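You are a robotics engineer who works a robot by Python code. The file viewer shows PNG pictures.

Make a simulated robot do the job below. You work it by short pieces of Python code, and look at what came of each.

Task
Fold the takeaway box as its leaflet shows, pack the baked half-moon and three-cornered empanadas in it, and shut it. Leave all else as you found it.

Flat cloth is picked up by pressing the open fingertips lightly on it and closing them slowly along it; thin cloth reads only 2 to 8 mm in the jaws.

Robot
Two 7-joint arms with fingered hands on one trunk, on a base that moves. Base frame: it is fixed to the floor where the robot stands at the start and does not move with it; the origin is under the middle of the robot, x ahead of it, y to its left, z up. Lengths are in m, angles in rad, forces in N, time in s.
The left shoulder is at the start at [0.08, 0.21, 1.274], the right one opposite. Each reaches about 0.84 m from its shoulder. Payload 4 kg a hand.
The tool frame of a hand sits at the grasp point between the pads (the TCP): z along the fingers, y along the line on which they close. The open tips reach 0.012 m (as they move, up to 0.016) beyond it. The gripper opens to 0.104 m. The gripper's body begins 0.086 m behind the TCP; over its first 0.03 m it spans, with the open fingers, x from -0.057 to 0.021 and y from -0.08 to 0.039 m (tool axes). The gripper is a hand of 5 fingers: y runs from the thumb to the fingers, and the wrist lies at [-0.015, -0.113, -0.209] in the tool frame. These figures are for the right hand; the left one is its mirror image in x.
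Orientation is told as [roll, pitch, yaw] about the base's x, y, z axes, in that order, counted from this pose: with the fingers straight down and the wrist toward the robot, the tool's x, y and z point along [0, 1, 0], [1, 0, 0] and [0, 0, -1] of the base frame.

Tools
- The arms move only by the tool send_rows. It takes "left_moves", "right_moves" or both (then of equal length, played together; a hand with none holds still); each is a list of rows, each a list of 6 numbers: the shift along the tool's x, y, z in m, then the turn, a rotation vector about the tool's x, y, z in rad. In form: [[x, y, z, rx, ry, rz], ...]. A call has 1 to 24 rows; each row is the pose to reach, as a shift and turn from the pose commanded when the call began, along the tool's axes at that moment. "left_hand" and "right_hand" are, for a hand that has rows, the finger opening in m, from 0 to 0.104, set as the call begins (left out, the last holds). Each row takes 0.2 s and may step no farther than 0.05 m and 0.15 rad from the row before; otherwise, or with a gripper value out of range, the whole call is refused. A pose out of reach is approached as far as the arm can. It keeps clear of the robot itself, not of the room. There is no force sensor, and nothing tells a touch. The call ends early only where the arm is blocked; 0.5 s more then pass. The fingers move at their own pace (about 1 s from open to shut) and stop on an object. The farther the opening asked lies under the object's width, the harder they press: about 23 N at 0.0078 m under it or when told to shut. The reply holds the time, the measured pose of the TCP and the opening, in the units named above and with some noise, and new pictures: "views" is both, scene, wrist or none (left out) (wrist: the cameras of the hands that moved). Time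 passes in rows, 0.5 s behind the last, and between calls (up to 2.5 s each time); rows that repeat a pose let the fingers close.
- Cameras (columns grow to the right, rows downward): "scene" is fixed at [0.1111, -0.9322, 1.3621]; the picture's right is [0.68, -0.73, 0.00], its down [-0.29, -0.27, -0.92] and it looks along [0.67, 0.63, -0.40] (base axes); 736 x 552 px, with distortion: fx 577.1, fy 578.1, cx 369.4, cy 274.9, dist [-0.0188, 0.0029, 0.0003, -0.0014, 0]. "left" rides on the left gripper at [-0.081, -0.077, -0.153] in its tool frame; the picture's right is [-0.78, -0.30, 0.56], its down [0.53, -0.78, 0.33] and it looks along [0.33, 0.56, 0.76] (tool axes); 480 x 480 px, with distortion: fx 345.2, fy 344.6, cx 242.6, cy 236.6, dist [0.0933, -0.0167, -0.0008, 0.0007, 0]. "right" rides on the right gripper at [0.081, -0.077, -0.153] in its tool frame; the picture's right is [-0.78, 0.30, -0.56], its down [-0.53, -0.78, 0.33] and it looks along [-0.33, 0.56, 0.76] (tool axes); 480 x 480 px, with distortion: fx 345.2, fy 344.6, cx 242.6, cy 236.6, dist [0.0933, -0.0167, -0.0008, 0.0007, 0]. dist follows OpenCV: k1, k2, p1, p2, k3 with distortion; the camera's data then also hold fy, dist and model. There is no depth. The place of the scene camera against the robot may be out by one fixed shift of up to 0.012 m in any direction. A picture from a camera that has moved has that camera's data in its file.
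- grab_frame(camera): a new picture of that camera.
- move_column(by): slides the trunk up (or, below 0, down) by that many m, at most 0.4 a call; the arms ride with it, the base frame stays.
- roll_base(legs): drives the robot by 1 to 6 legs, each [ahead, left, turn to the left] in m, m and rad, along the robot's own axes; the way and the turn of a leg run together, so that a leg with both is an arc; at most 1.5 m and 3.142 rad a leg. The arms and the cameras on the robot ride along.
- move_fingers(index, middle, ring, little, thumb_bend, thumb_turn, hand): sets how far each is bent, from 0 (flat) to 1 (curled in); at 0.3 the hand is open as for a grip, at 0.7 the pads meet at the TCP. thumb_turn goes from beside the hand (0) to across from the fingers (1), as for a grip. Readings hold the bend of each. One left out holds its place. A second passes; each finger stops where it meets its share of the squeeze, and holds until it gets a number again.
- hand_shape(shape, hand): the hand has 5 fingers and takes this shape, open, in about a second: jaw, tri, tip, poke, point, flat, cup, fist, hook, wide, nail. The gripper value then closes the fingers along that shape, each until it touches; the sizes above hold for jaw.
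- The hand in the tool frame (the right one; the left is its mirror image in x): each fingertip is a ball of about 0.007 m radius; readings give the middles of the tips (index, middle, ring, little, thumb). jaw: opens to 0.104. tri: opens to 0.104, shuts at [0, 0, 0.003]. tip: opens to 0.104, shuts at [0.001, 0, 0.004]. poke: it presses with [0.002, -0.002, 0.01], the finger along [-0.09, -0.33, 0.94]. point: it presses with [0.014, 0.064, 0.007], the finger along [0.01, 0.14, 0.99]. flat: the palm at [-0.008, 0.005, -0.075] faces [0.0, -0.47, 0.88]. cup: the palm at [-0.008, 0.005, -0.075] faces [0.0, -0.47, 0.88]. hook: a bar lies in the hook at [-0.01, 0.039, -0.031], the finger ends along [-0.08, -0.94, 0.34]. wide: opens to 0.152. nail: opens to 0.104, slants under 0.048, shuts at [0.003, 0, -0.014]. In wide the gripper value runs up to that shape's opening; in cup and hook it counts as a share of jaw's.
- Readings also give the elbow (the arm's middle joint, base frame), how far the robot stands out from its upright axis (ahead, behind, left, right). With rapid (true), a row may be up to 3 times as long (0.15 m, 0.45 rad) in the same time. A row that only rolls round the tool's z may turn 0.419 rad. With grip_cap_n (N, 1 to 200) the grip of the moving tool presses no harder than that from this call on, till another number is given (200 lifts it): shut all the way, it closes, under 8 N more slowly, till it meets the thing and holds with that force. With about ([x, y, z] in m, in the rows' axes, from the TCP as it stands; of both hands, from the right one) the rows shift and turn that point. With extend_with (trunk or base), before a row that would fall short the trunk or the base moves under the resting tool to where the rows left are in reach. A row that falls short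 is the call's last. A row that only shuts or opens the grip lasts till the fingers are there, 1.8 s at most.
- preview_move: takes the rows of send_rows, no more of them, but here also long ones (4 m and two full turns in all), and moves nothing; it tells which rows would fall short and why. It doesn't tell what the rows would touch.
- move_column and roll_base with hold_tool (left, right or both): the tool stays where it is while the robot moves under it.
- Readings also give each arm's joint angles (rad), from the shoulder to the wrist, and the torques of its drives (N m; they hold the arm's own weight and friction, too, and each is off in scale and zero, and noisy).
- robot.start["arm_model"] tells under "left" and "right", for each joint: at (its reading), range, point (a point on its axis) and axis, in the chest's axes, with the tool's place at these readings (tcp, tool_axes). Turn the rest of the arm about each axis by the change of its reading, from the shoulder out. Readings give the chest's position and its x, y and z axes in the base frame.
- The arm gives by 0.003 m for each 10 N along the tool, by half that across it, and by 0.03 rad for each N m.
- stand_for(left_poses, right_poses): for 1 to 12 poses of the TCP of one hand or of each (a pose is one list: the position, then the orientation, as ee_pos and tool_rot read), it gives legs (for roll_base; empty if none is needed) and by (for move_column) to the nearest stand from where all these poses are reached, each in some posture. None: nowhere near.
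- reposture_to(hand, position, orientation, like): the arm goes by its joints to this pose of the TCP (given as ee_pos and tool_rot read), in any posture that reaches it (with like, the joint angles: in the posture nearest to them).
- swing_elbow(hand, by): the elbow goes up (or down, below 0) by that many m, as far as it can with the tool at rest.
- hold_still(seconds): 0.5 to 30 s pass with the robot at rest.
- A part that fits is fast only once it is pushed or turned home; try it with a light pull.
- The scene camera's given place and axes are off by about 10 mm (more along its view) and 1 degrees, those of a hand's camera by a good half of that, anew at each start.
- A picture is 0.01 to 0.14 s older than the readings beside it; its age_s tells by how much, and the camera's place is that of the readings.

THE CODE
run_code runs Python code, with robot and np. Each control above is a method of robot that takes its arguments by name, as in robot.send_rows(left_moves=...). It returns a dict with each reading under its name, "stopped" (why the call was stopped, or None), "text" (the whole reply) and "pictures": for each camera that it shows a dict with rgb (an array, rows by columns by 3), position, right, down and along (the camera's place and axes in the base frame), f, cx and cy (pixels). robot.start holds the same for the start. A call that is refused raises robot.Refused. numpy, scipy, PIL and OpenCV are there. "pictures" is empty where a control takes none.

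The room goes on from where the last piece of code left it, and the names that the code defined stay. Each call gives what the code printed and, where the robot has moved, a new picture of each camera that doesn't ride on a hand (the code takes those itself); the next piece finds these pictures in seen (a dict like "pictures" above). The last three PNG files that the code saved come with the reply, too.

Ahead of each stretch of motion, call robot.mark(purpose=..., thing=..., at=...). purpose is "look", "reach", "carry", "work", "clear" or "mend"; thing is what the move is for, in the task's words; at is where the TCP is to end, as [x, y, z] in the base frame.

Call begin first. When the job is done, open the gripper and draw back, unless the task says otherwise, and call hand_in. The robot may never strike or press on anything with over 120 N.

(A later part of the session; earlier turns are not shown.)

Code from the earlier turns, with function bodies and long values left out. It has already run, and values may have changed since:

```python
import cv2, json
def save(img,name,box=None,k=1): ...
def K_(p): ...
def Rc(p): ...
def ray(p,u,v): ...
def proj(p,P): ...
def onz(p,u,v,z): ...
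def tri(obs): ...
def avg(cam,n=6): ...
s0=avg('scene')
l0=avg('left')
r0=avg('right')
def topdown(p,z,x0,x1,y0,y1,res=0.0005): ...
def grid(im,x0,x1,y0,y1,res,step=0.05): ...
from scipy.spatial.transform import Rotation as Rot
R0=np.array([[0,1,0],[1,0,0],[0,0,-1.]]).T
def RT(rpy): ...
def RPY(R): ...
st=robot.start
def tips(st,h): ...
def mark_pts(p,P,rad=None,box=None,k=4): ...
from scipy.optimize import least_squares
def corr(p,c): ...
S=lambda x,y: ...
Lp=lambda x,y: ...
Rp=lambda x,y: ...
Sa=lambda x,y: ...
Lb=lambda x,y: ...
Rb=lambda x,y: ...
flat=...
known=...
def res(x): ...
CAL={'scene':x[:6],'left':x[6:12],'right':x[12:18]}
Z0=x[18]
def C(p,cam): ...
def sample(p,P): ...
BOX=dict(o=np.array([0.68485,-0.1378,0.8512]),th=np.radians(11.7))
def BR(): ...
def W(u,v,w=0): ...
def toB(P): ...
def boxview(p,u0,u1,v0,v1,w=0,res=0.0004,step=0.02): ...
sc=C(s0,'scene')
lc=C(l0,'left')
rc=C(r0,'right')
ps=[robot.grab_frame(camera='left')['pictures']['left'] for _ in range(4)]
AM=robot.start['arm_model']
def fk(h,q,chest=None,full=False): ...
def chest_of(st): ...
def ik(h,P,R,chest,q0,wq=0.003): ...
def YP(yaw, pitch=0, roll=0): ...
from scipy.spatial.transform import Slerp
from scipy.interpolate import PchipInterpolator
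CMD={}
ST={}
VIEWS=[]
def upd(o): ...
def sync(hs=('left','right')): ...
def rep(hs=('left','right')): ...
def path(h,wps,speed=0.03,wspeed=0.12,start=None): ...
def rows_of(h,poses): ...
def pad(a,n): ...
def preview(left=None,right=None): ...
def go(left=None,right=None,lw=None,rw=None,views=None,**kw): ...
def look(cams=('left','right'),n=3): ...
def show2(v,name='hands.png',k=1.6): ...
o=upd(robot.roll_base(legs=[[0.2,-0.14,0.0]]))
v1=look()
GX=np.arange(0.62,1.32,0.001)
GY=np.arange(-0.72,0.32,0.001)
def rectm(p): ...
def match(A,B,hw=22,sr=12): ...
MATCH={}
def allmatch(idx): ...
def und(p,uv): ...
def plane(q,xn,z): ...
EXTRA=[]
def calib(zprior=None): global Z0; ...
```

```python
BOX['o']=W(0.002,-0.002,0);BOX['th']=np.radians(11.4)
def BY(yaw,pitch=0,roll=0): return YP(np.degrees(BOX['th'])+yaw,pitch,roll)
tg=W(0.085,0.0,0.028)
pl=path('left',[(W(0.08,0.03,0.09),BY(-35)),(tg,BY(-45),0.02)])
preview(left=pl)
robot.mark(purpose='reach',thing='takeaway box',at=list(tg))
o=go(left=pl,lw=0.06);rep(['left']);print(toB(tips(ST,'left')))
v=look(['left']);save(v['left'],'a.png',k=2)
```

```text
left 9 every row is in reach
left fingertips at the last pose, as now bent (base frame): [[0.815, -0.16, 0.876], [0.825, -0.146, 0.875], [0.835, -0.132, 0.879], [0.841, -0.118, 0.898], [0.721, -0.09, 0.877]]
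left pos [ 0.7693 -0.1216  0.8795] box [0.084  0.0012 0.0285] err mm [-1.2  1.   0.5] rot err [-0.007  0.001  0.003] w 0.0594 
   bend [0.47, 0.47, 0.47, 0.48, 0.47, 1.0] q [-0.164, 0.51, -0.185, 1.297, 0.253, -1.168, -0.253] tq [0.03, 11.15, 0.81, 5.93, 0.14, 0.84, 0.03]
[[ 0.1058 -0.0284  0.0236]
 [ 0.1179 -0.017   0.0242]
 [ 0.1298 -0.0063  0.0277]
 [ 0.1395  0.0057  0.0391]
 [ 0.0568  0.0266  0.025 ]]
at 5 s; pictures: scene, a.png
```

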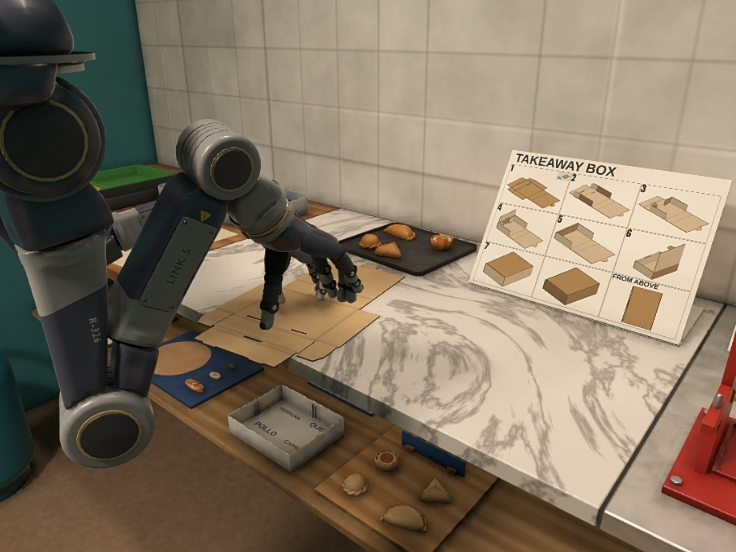

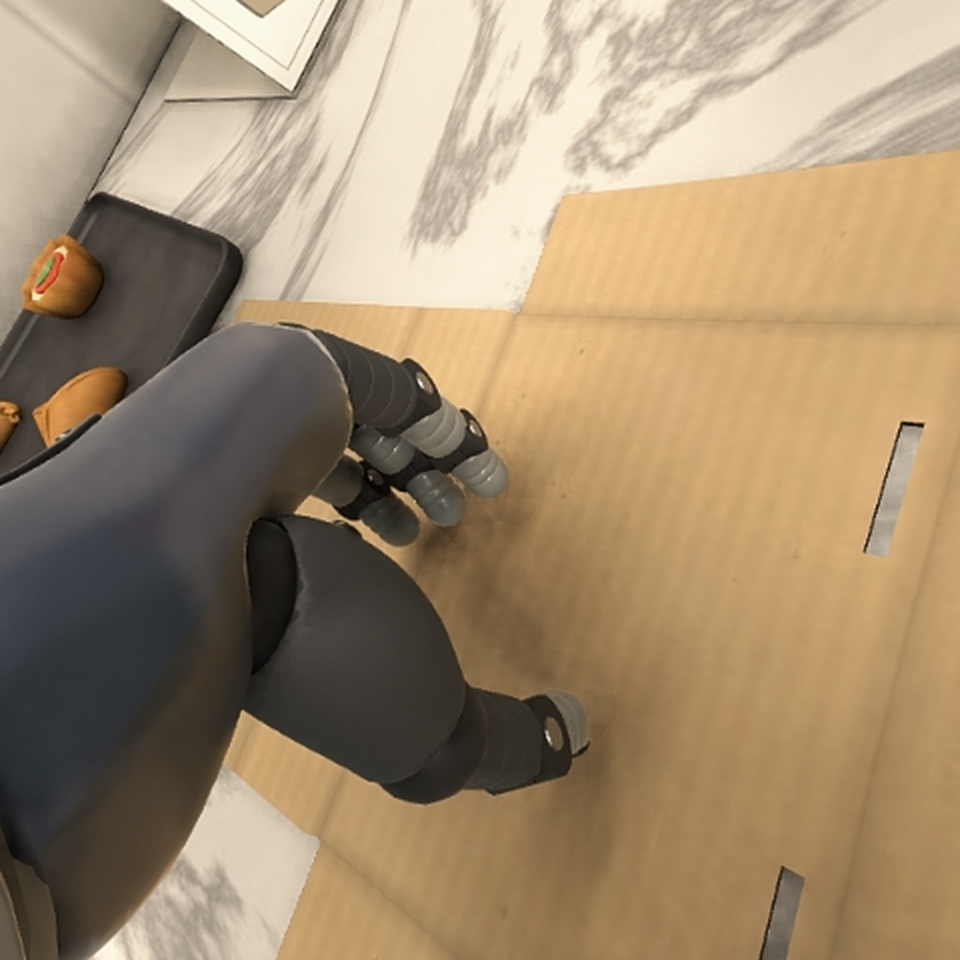

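```python
allmatch(range(len(VIEWS)));calib()
def jac(h,st=None):
    st=st or ST;P,R,pts=fk(h,st[h+'_joint angles'],chest_of(st),True)
    return np.array([np.r_[np.cross(a,P-p),a] for p,a in pts]).T
def force(h,tq0):
    J=jac(h)[:3];d=np.array(ST[h+'_joint torques'])-tq0
    w=np.array([1,1,1,1,3,3,3.]);return -np.linalg.lstsq(J.T*w[:,None],d*w,rcond=None)[0]
BOX['o'][2]=Z0
tq0=np.array(ST['left_joint torques'])
print(toB(tips(ST,'left')))
tg=CMD['left'][0].copy();tg[2]-=np.mean(toB(tips(ST,'left'))[[0,1,4],2])-0.007+0.002
robot.mark(purpose='reach',thing='takeaway box',at=list(tg))
o=go(left=path('left',[(tg,None,0.007)]));rep(['left']);print(toB(tips(ST,'left')),force('left',tq0))
v=look(['left']);save(v['left'],'a.png',k=2)
```

```text
{(0, 1): 75, (0, 2): 113, (0, 3): 12, (0, 4): 98, (1, 3): 22, (2, 4): 80, (0, 5): 20, (2, 5): 14, (4, 5): 13}
[[-0.0124 -0.0011  0.0203 -0.005  -0.0077 -0.005 ]
 [-0.0045  0.0012 -0.0031  0.0032  0.0029 -0.0019]
 [ 0.0036  0.0013 -0.0062  0.0017 -0.0157  0.0088]] z 0.8511929781975426 +- 0.001980065036539619 cost 83.20557508395228 1044
sd [[0.0029 0.002  0.0033 0.0012 0.0028 0.0012]
 [0.0014 0.0014 0.0021 0.0025 0.0022 0.0024]
 [0.0016 0.0014 0.0019 0.0022 0.0022 0.0023]]
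[[ 0.1058 -0.0284  0.0234]
 [ 0.1179 -0.017   0.0241]
 [ 0.1298 -0.0063  0.0276]
 [ 0.1395  0.0057  0.039 ]
 [ 0.0568  0.0266  0.0248]]
left pos [ 0.7714 -0.1231  0.8652] box [ 0.0857 -0.0007  0.014 ] err mm [ 0.9 -0.5  5.3] rot err [-0.006 -0.002  0.003] w 0.0594 
   bend [0.47, 0.48, 0.47, 0.48, 0.47, 1.0] q [-0.166, 0.503, -0.185, 1.253, 0.257, -1.115, -0.264] tq [-0.93, 8.3, 0.52, 2.76, -0.15, 0.37, -0.03]
[[ 0.1076 -0.0303  0.0092]
 [ 0.1193 -0.0182  0.0104]
 [ 0.1316 -0.0082  0.0134]
 [ 0.1412  0.0039  0.0248]
 [ 0.059   0.0264  0.01  ]] [-1.8681  1.4748  8.0354]
at 6 s; pictures: scene, a.png
```

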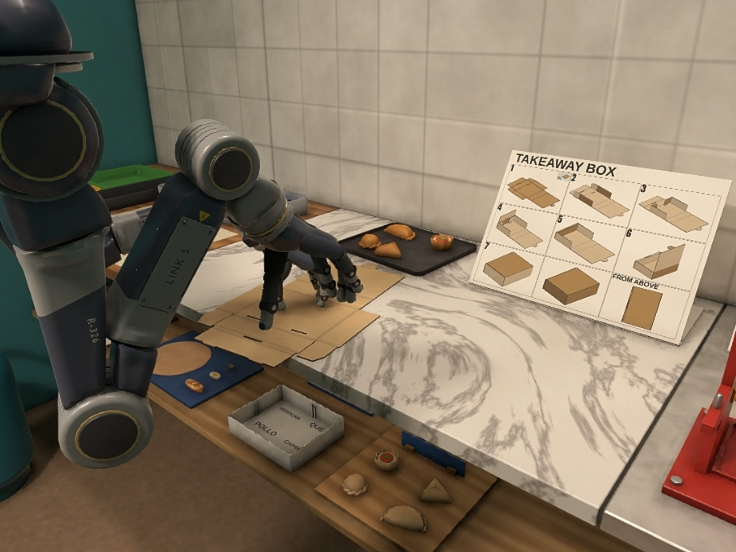

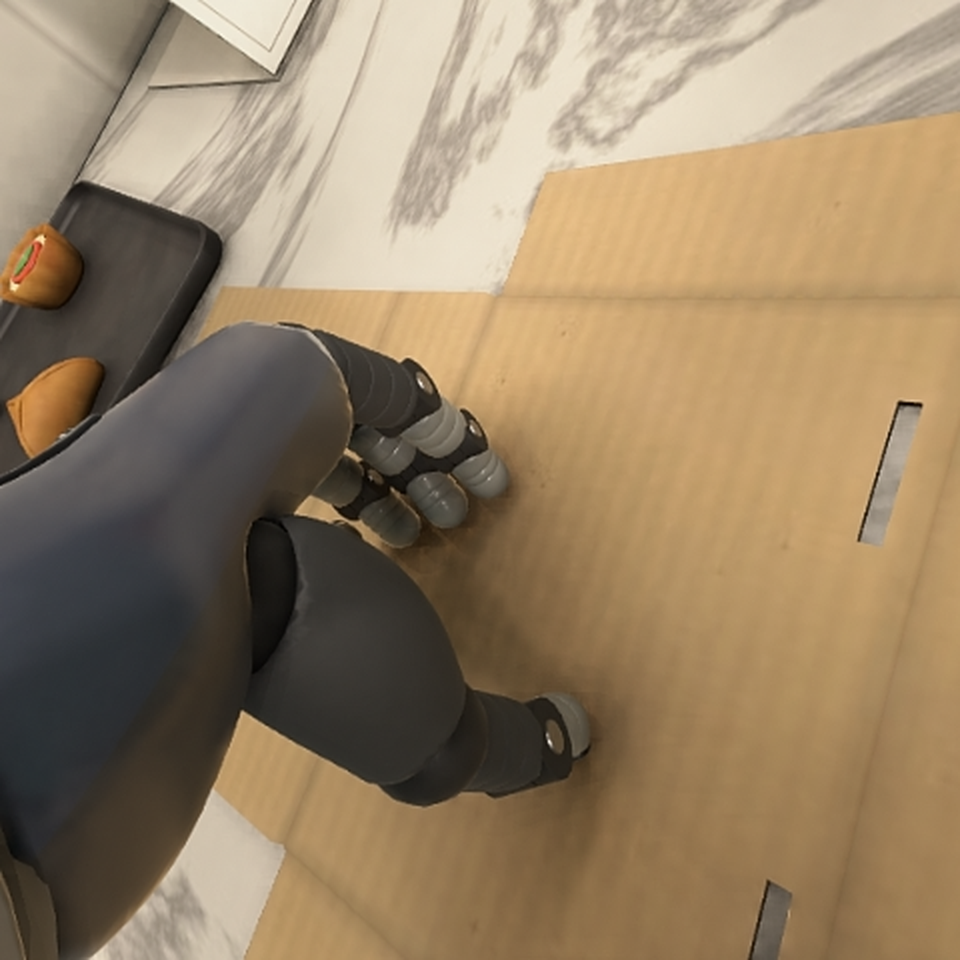

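```python
def slide(h,o_new,th_new,dz=0,speed=0.015):
    b=toB(CMD[h][0]);Rb=BR().T@CMD[h][1]
    BOX['o']=np.array([o_new[0],o_new[1],BOX['o'][2]]);BOX['th']=np.radians(th_new)
    tg=W(*b)+[0,0,dz];return tg,path(h,[(tg,BR()@Rb,speed)],wspeed=0.04)
tg,pl=slide('left',(0.606,-0.14),2.8,dz=0.001)
robot.mark(purpose='work',thing='takeaway box',at=list(tg))
o=go(left=pl);rep(['left']);print(toB(tips(ST,'left')),force('left',tq0))
v=look();show2(v)
save(np.hstack([boxview(C(v['left'],'left'),-0.12,0.2,-0.17,0.17,res=0.0004),boxview(C(v['right'],'right'),-0.12,0.2,-0.2,0.0,res=0.0004)]),'c.png')
```

```text
left pos [ 0.6909 -0.1375  0.864 ] box [ 0.0849 -0.0017  0.0128] err mm [ 0.  -1.7  3.1] rot err [-0.    -0.006  0.001] w 0.0588 
   bend [0.47, 0.48, 0.47, 0.47, 0.48, 1.0] q [-0.168, 0.295, -0.225, 1.532, 0.284, -1.203, -0.356] tq [-0.28, 8.42, 0.56, 4.75, 0.27, 0.5, -0.05]
[[ 0.1067 -0.0313  0.008 ]
 [ 0.1185 -0.0192  0.0093]
 [ 0.1307 -0.0093  0.0124]
 [ 0.1404  0.0017  0.0238]
 [ 0.0583  0.0256  0.0088]] [0.4687 1.081  4.2787]
at 8 s; pictures: scene, hands.png, c.png
```

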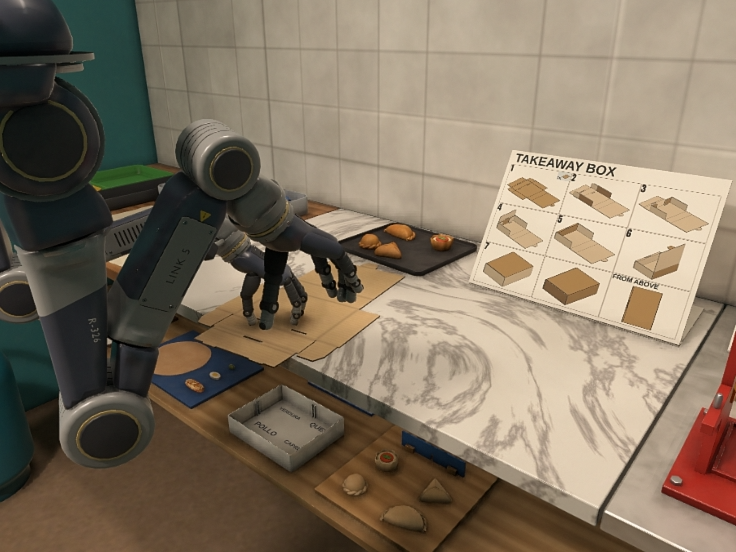

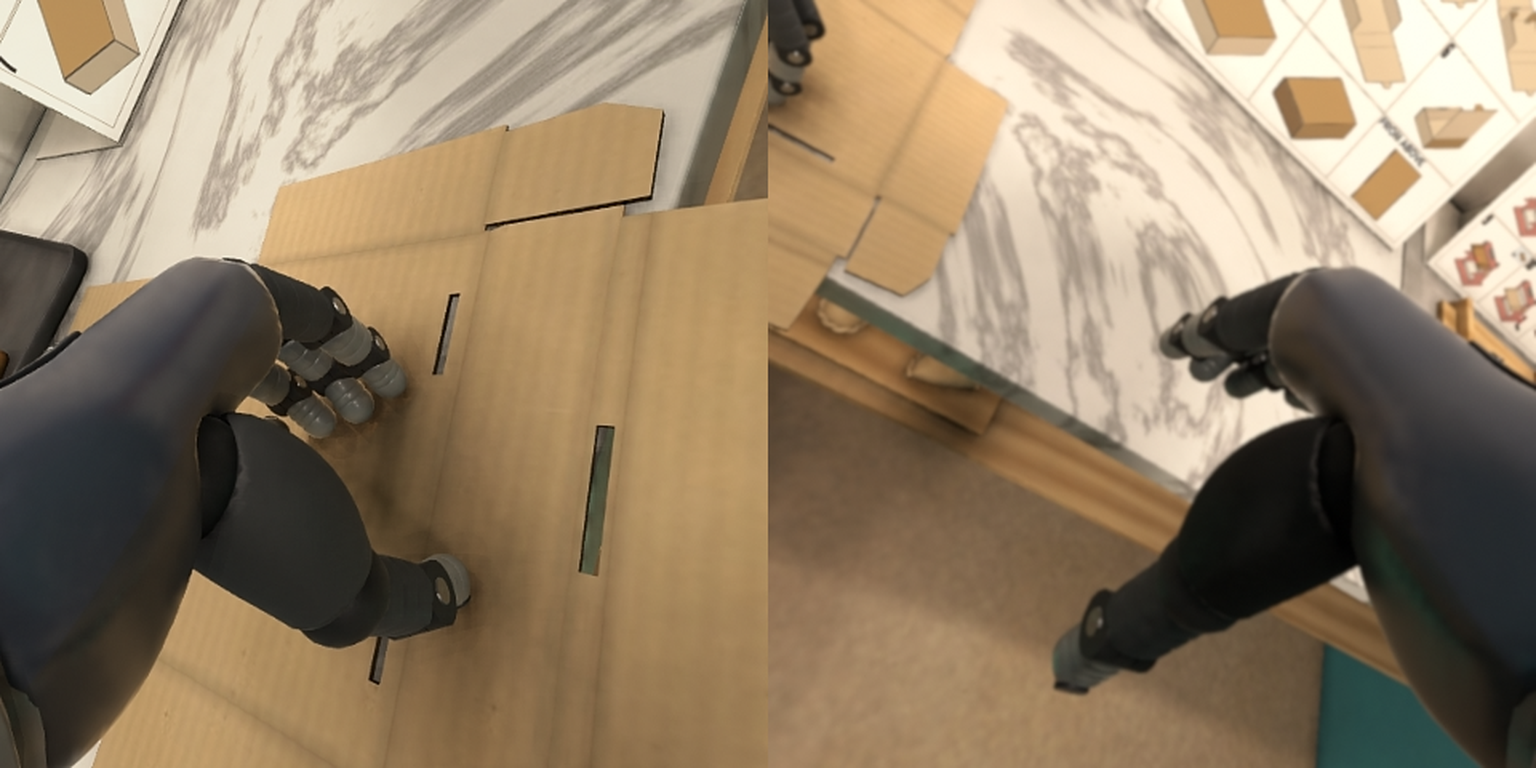

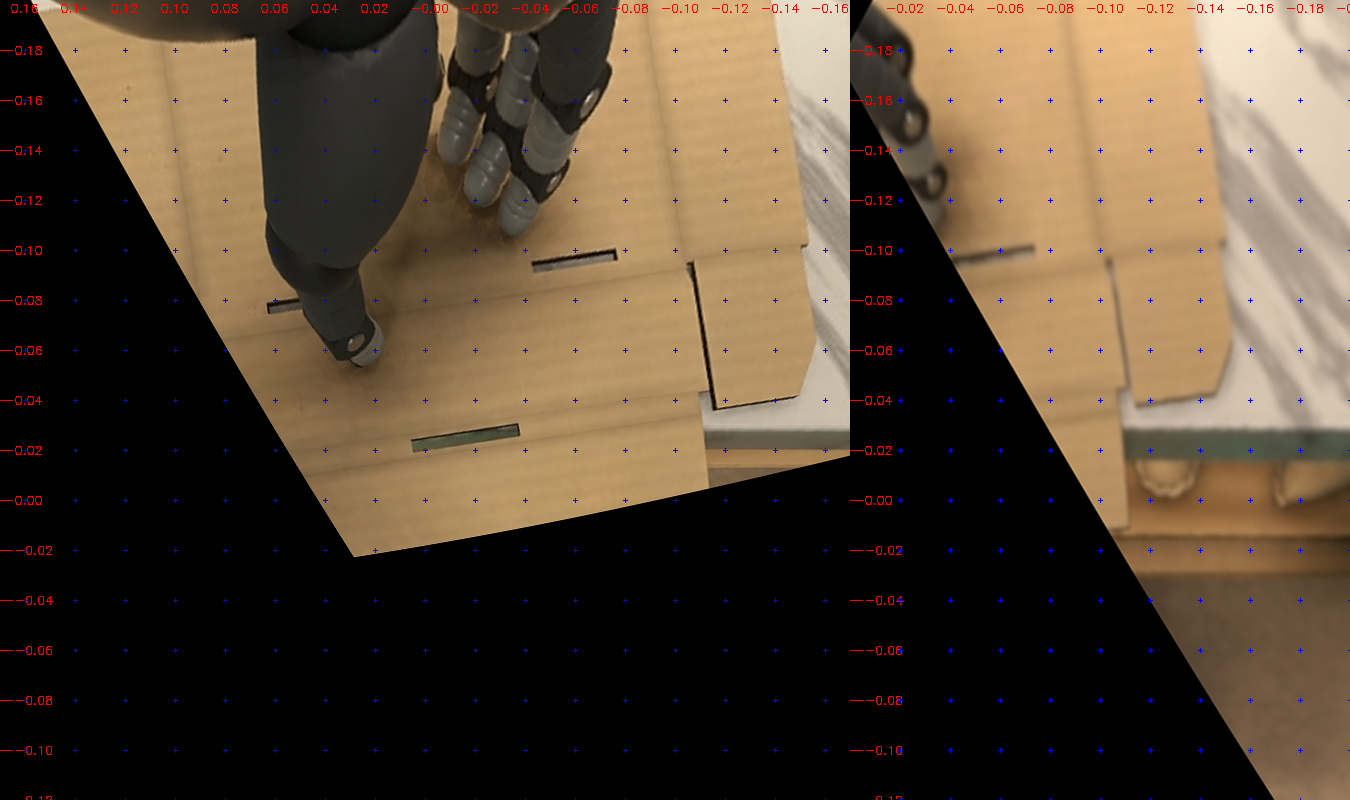

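```python
BOX['o']=np.array([0.68485,-0.1378,Z0]);BOX['th']=np.radians(11.7);BOX['o']=W(0.002,-0.002,0);BOX['th']=np.radians(11.4)
robot.mark(purpose='reach',thing='takeaway box',at=list(W(0.15,-0.12,0.01)))
o=upd(robot.hand_shape(shape='point',hand='right'));print(ST['right_bend'],ST['right_fingertips'])
o=upd(robot.move_fingers(index=0.0,hand='right'));print(ST['right_bend'],ST['right_fingertips'],ST['right_shape'])
v=look(['right','scene']);save(v['right'],'a.png',k=2);save(mark_pts(C(v['scene'],'scene'),tips(ST,'right'),0.007,(220,170,420,350),5),'b.png')
```

```text
[0.27, 0.98, 0.98, 0.97, 0.97, 0.6] [[0.0129, 0.062, 0.0019], [-0.0103, -0.0069, -0.0552], [-0.0246, -0.01, -0.0594], [-0.0361, -0.0101, -0.0618], [0.0184, 0.0331, -0.0275]]
[0.15, 1.0, 0.99, 0.99, 1.0, 0.87] [[0.0103, 0.0778, -0.0072], [-0.0102, -0.007, -0.0573], [-0.0246, -0.0099, -0.0612], [-0.0373, -0.01, -0.0655], [0.0189, 0.0303, -0.0245]] fingers
at 12 s; pictures: scene, a.png, b.png
```

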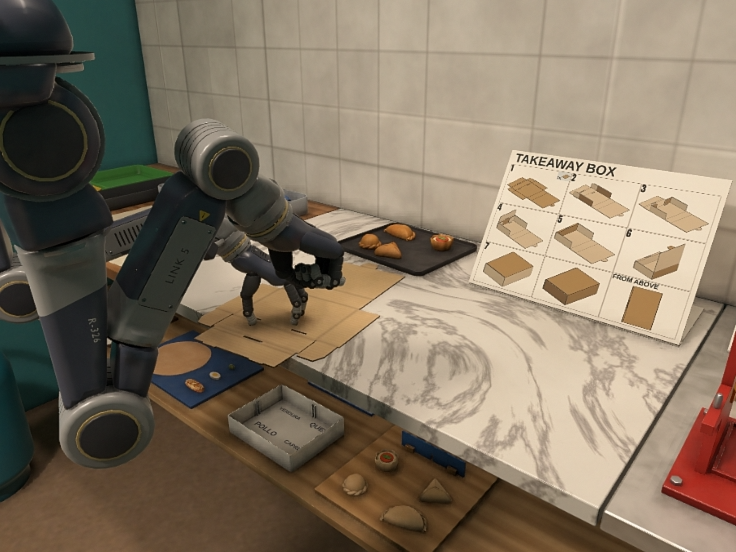

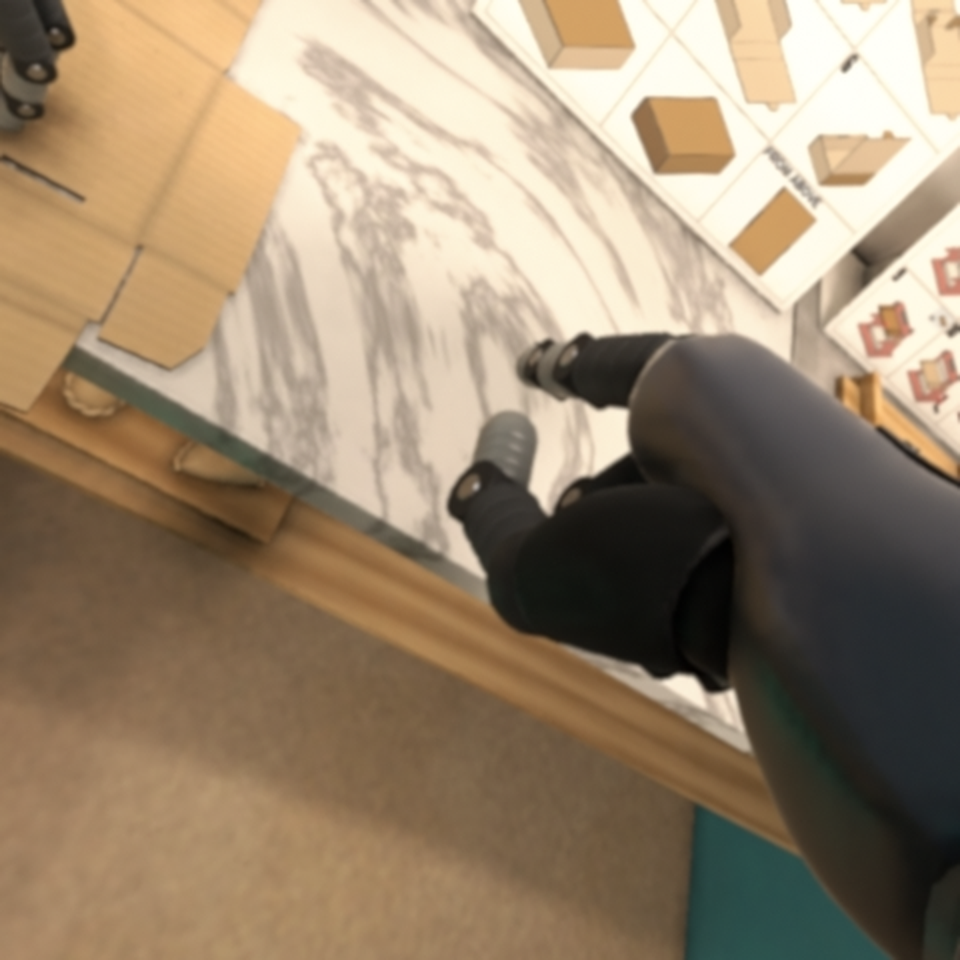

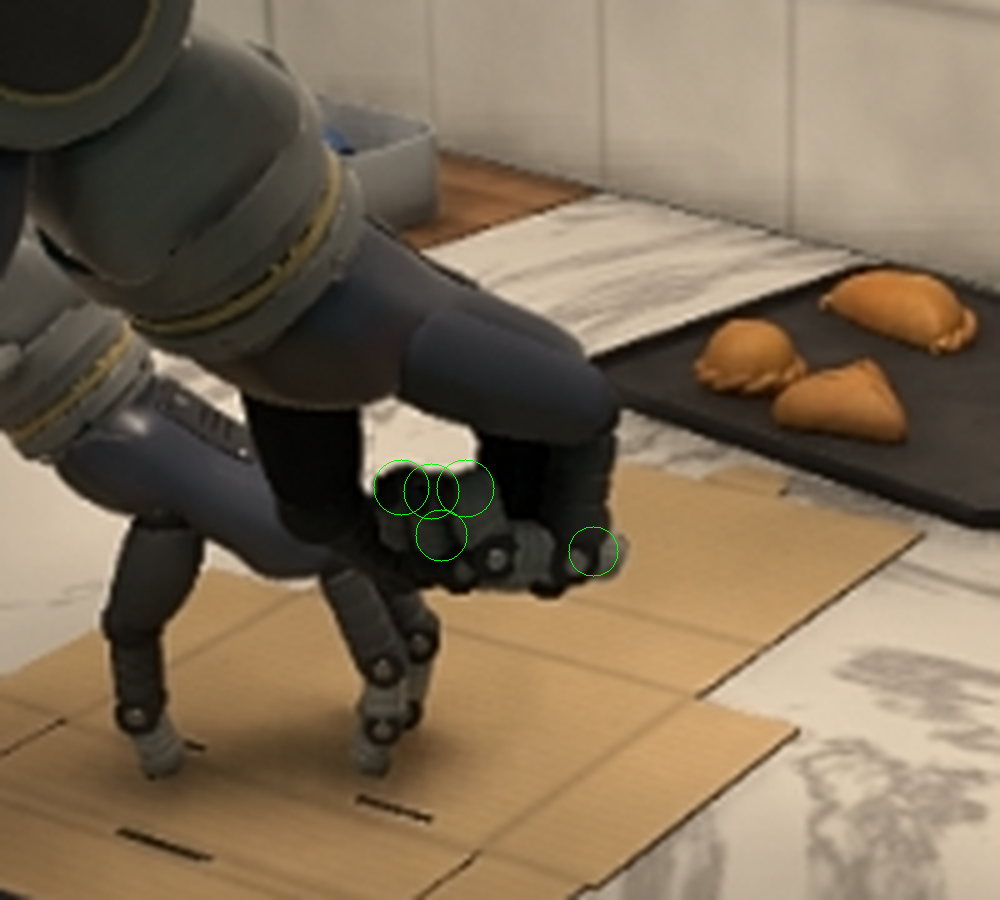

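```python
print(robot.preview_move(right_moves=[[0,0,0,0,0,0]])['text'], tips(ST,'right'))
def TP(h,P,R,i=0): return np.array(P)-R@np.array(ST[h+'_fingertips'][i])
Rl=BY(-25,15);Rr=BY(20,10)
zc=0.8562-BOX['o'][2]
pl=path('left',[(CMD['left'][0]+[0.005,0.005,0.02],None,0.02),(TP('left',W(0.15,0.115,0.03),Rl),Rl),(TP('left',W(0.156,0.122,zc),Rl),Rl,0.01)])
pr=path('right',[(TP('right',W(0.15,-0.135,0.04),Rr),Rr,0.04),(TP('right',W(0.156,-0.122,zc),Rr),Rr,0.01)])
preview(pl,pr)
robot.mark(purpose='reach',thing='takeaway box',at=list(pl[-1][0]))
o=go(pl,pr);rep();print(toB(tips(ST,'left')),toB(tips(ST,'right')),ST['right_fingertips'])
v=look();show2(v)
```

```text
every row is in reach
right fingertips at the last pose, as now bent (base frame): [[0.627, -0.381, 1.034], [0.542, -0.401, 1.084], [0.539, -0.416, 1.088], [0.539, -0.428, 1.093], [0.58, -0.372, 1.052]] [[ 0.6265 -0.3809  1.0346]
 [ 0.5418 -0.4015  1.0849]
 [ 0.539  -0.4159  1.0889]
 [ 0.5389 -0.4286  1.0932]
 [ 0.579  -0.3724  1.052 ]]
left 10 every row is in reach
left fingertips at the last pose, as now bent (base frame): [[0.816, 0.011, 0.857], [0.82, 0.027, 0.857], [0.826, 0.042, 0.861], [0.831, 0.056, 0.872], [0.747, 0.033, 0.877]]
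right 15 every row is in reach
right fingertips at the last pose, as now bent (base frame): [[0.864, -0.226, 0.858], [0.811, -0.283, 0.922], [0.816, -0.297, 0.926], [0.823, -0.306, 0.931], [0.823, -0.241, 0.884]]
left pos [0.7821 0.0257 0.8712] box [0.1256 0.143  0.02  ] err mm [-2.4  1.2  0.8] rot err [-0.003  0.001 -0.004] w 0.0594 
   bend [0.47, 0.47, 0.47, 0.47, 0.48, 1.0] q [0.012, 0.625, -0.093, 1.171, 0.12, -1.414, -0.166] tq [-0.55, 12.05, 0.4, 4.83, 0.13, 0.45, 0.0]
right pos [ 0.8038 -0.2766  0.8641] box [ 0.0872 -0.1576  0.0129] err mm [0.6 0.9 1.5] rot err [ 0.003  0.003 -0.002] w 0.0527 
   bend [0.0, 1.0, 0.99, 0.99, 1.0, 0.87] q [-0.077, 0.661, 0.063, 1.07, 0.199, -1.321, -0.531] tq [-0.28, 13.05, 0.9, 7.1, 0.39, 0.75, -0.05]
[[0.1538 0.1236 0.0058]
 [0.1616 0.1387 0.0064]
 [0.17   0.152  0.0095]
 [0.1781 0.1643 0.0206]
 [0.0916 0.1595 0.0262]] [[ 0.178  -0.1119  0.0224]
 [ 0.0937 -0.1663  0.0705]
 [ 0.0965 -0.1806  0.0748]
 [ 0.1015 -0.1923  0.079 ]
 [ 0.1128 -0.1283  0.0318]] [[0.0121, 0.0978, -0.027], [-0.0102, -0.007, -0.0573], [-0.0246, -0.0099, -0.0612], [-0.0373, -0.01, -0.0655], [0.0189, 0.0303, -0.0245]]
at 15 s; pictures: scene, hands.png
```

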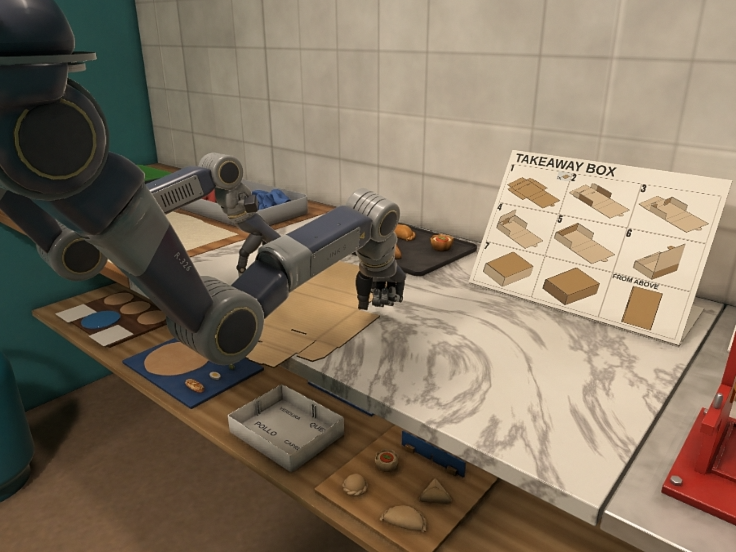

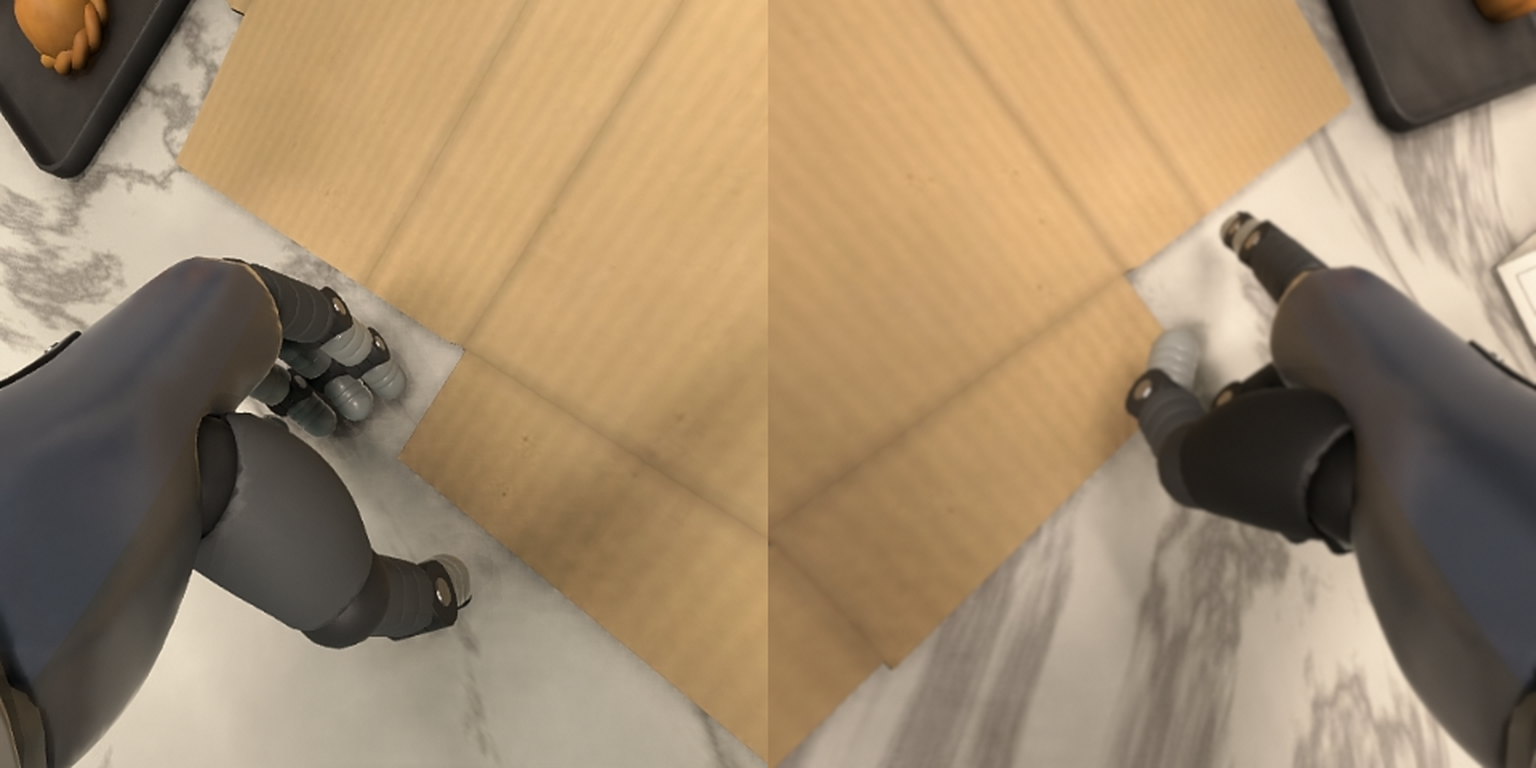

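```python
Rr=BY(20,25)
pr=path('right',[(TP('right',W(0.156,-0.122,zc-0.001),Rr),Rr,0.01)],wspeed=0.08)
pl=path('left',[(CMD['left'][0]-[0,0,0.001],None)])
robot.mark(purpose='reach',thing='takeaway box',at=list(pr[-1][0]))
o=go(pl,pr);rep();print(toB(tips(ST,'left'))[0],toB(tips(ST,'right'))[0])
OLD=dict(o=BOX['o'].copy(),th=BOX['th'])
BOX['o']=np.array([0.606,-0.14,Z0]);BOX['th']=np.radians(2.8)
Rl=BY(-25,15);Rr=BY(20,25)
def lin(h,P,R,n):
    P0,Rs=CMD[h];sl=Slerp([0,1],Rot.from_matrix(np.array([Rs,R])));s=np.linspace(0,1,n+1)[1:];s=s*s*(3-2*s)
    return [(P0+(P-P0)*t,sl(t).as_matrix()) for t in s]
pl=lin('left',TP('left',W(0.146,0.122,zc-0.001),Rl),Rl,10);pr=lin('right',TP('right',W(0.146,-0.122,zc-0.001),Rr),Rr,10)
robot.mark(purpose='work',thing='takeaway box',at=list(pr[-1][0]))
o=go(pl,pr);rep();print(toB(tips(ST,'left'))[0],toB(tips(ST,'right'))[0])
v=look();show2(v)
save(np.hstack([boxview(C(v['left'],'left'),-0.04,0.36,-0.12,0.17,res=0.0004),boxview(C(v['right'],'right'),-0.04,0.36,-0.17,0.12,res=0.0004)]),'c.png')
```

```text
left pos [0.7833 0.026  0.8707] box [0.1269 0.1431 0.0195] err mm [-1.2  1.5  1.3] rot err [-0.003 -0.001 -0.004] w 0.0588 
   bend [0.48, 0.47, 0.47, 0.48, 0.48, 1.0] q [0.014, 0.628, -0.093, 1.164, 0.122, -1.408, -0.168] tq [-0.68, 11.41, 0.52, 4.56, 0.09, 0.52, 0.03]
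right pos [ 0.7849 -0.2891  0.8749] box [ 0.0662 -0.1661  0.0237] err mm [-0.3  1.5  2.8] rot err [ 0.005 -0.002 -0.007] w 0.0508 
   bend [0.0, 1.0, 0.99, 0.99, 1.0, 0.87] q [-0.08, 0.798, 0.009, 0.92, 0.093, -1.525, -0.461] tq [-0.25, 14.64, 0.82, 6.49, 0.24, 0.39, -0.08]
[0.1552 0.1227 0.0062] [ 0.1542 -0.1226  0.0062]
left pos [0.7188 0.0076 0.8714] box [0.1199 0.1419 0.0202] err mm [ 2.3 -0.2  2.8] rot err [-0.005 -0.011  0.007] w 0.0587 
   bend [0.48, 0.47, 0.47, 0.48, 0.48, 1.0] q [0.014, 0.429, -0.119, 1.452, 0.157, -1.494, -0.264] tq [-1.02, 5.96, -0.12, 2.76, 0.3, -0.53, -0.09]
right pos [ 0.6714 -0.2997  0.8761] box [ 0.0575 -0.1627  0.0249] err mm [-1.   3.3  2.9] rot err [ 0.004 -0.008 -0.002] w 0.0523 
   bend [0.0, 1.0, 0.99, 0.99, 1.0, 0.87] q [-0.094, 0.417, 0.026, 1.506, 0.061, -1.716, -0.309] tq [-0.4, 9.44, 0.9, 5.41, 0.1, 0.07, -0.1]
[0.1486 0.1218 0.0072] [ 0.148  -0.1184  0.0079]
at 19 s; pictures: scene, hands.png, c.png
```

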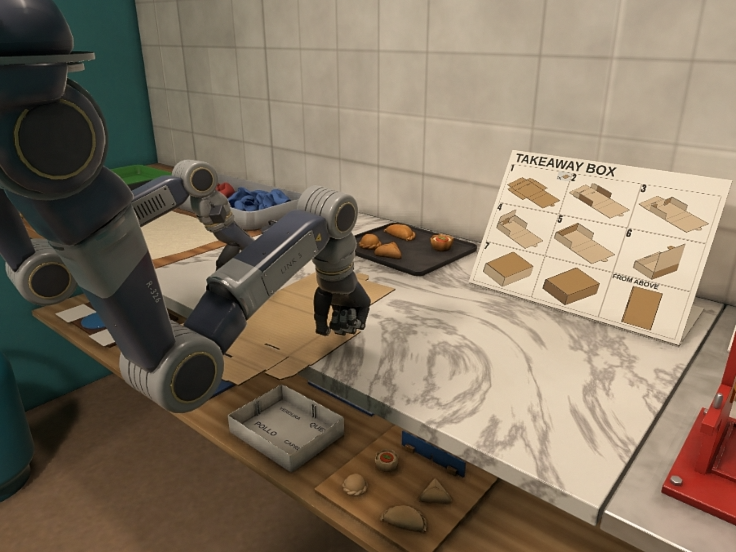

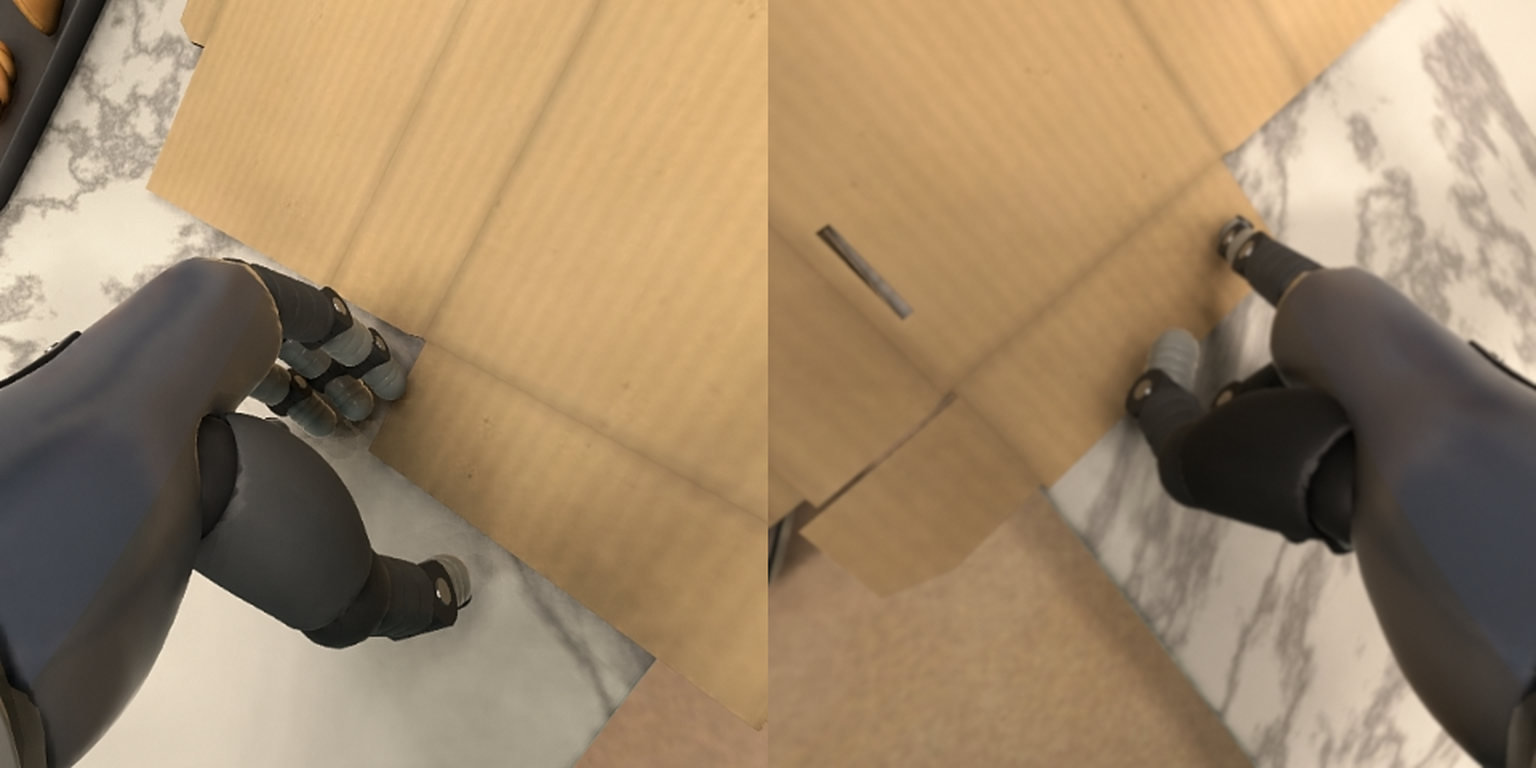

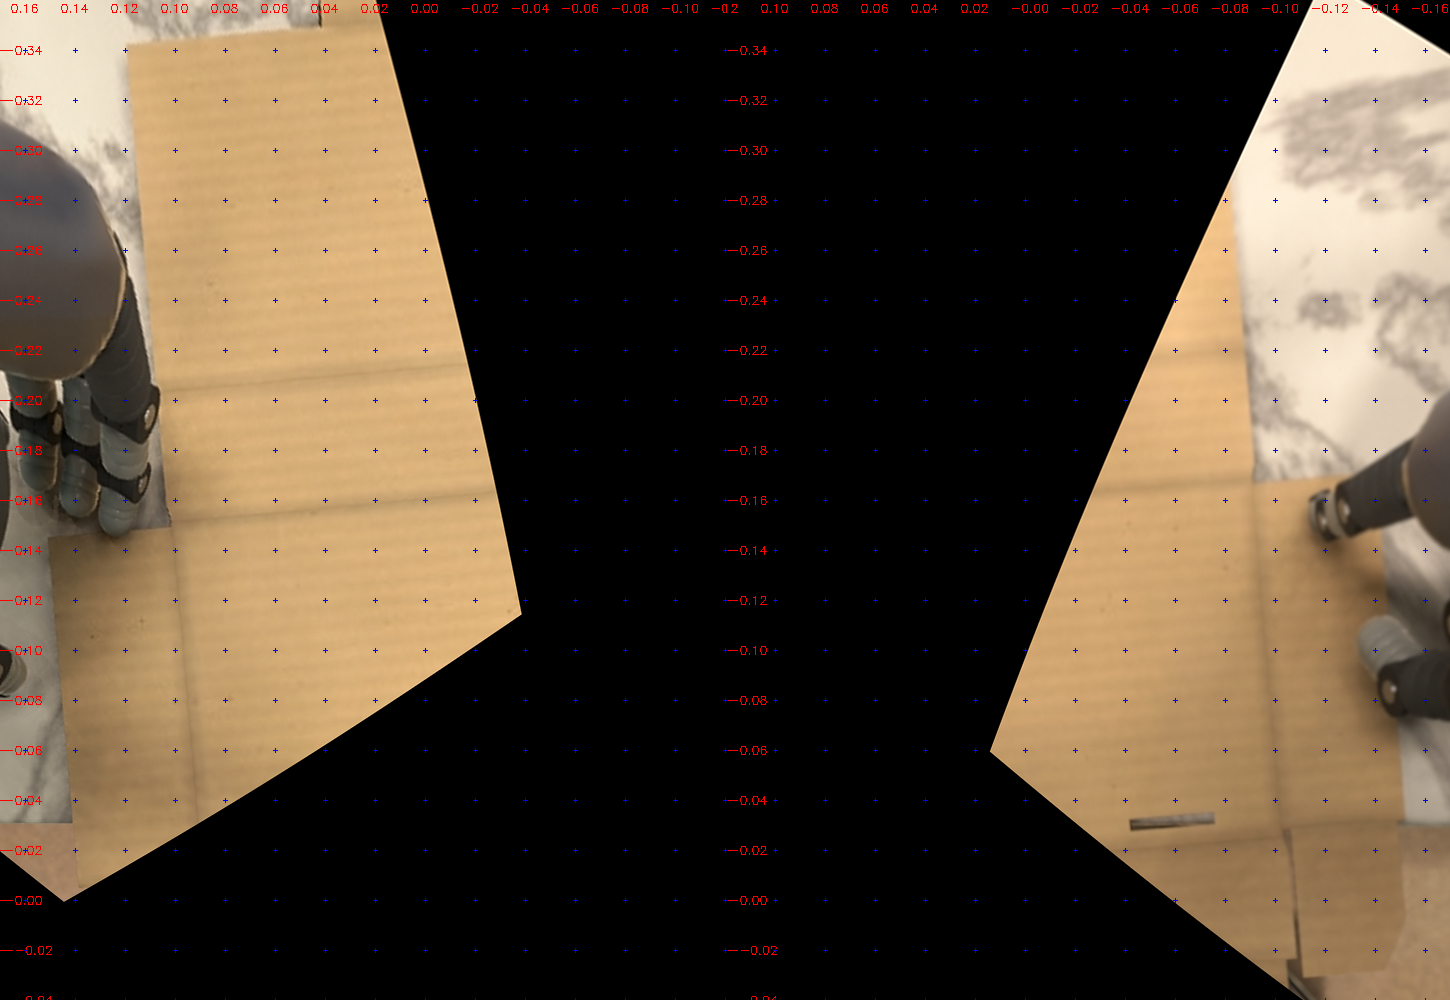

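```python
robot.mark(purpose='mend',thing='takeaway box',at=list(TP('right',W(0.146,-0.118,zc),Rr)))
z2=zc-0.0025
pr=path('right',[(TP('right',W(0.155,-0.118,0.016),Rr),Rr,0.012),(TP('right',W(0.18,-0.115,0.014),Rr),Rr,0.015),(TP('right',W(0.181,-0.115,z2),Rr),Rr,0.008),(TP('right',W(0.174,-0.116,z2),Rr),Rr,0.006),(TP('right',W(0.143,-0.12,z2),Rr),Rr,0.005)])
o=go(None,pr);rep(['right']);print(toB(tips(ST,'left'))[0],toB(tips(ST,'right'))[0])
v=look();show2(v)
save(np.hstack([boxview(C(v['left'],'left'),-0.04,0.36,-0.12,0.17,res=0.0004),boxview(C(v['right'],'right'),-0.04,0.36,-0.17,0.12,res=0.0004)]),'c.png')
```

```text
right pos [ 0.6654 -0.2993  0.8732] box [ 0.0515 -0.162   0.022 ] err mm [-1.3  2.4  1.6] rot err [ 0.003 -0.    -0.001] w 0.0526 
   bend [0.0, 1.0, 0.99, 0.99, 1.0, 0.87] q [-0.094, 0.401, 0.023, 1.522, 0.061, -1.721, -0.305] tq [-0.55, 10.2, 0.57, 5.57, 0.11, 0.24, -0.08]
[0.149  0.1217 0.0069] [ 0.1412 -0.1165  0.0058]
at 22 s; pictures: scene, hands.png, c.png
```

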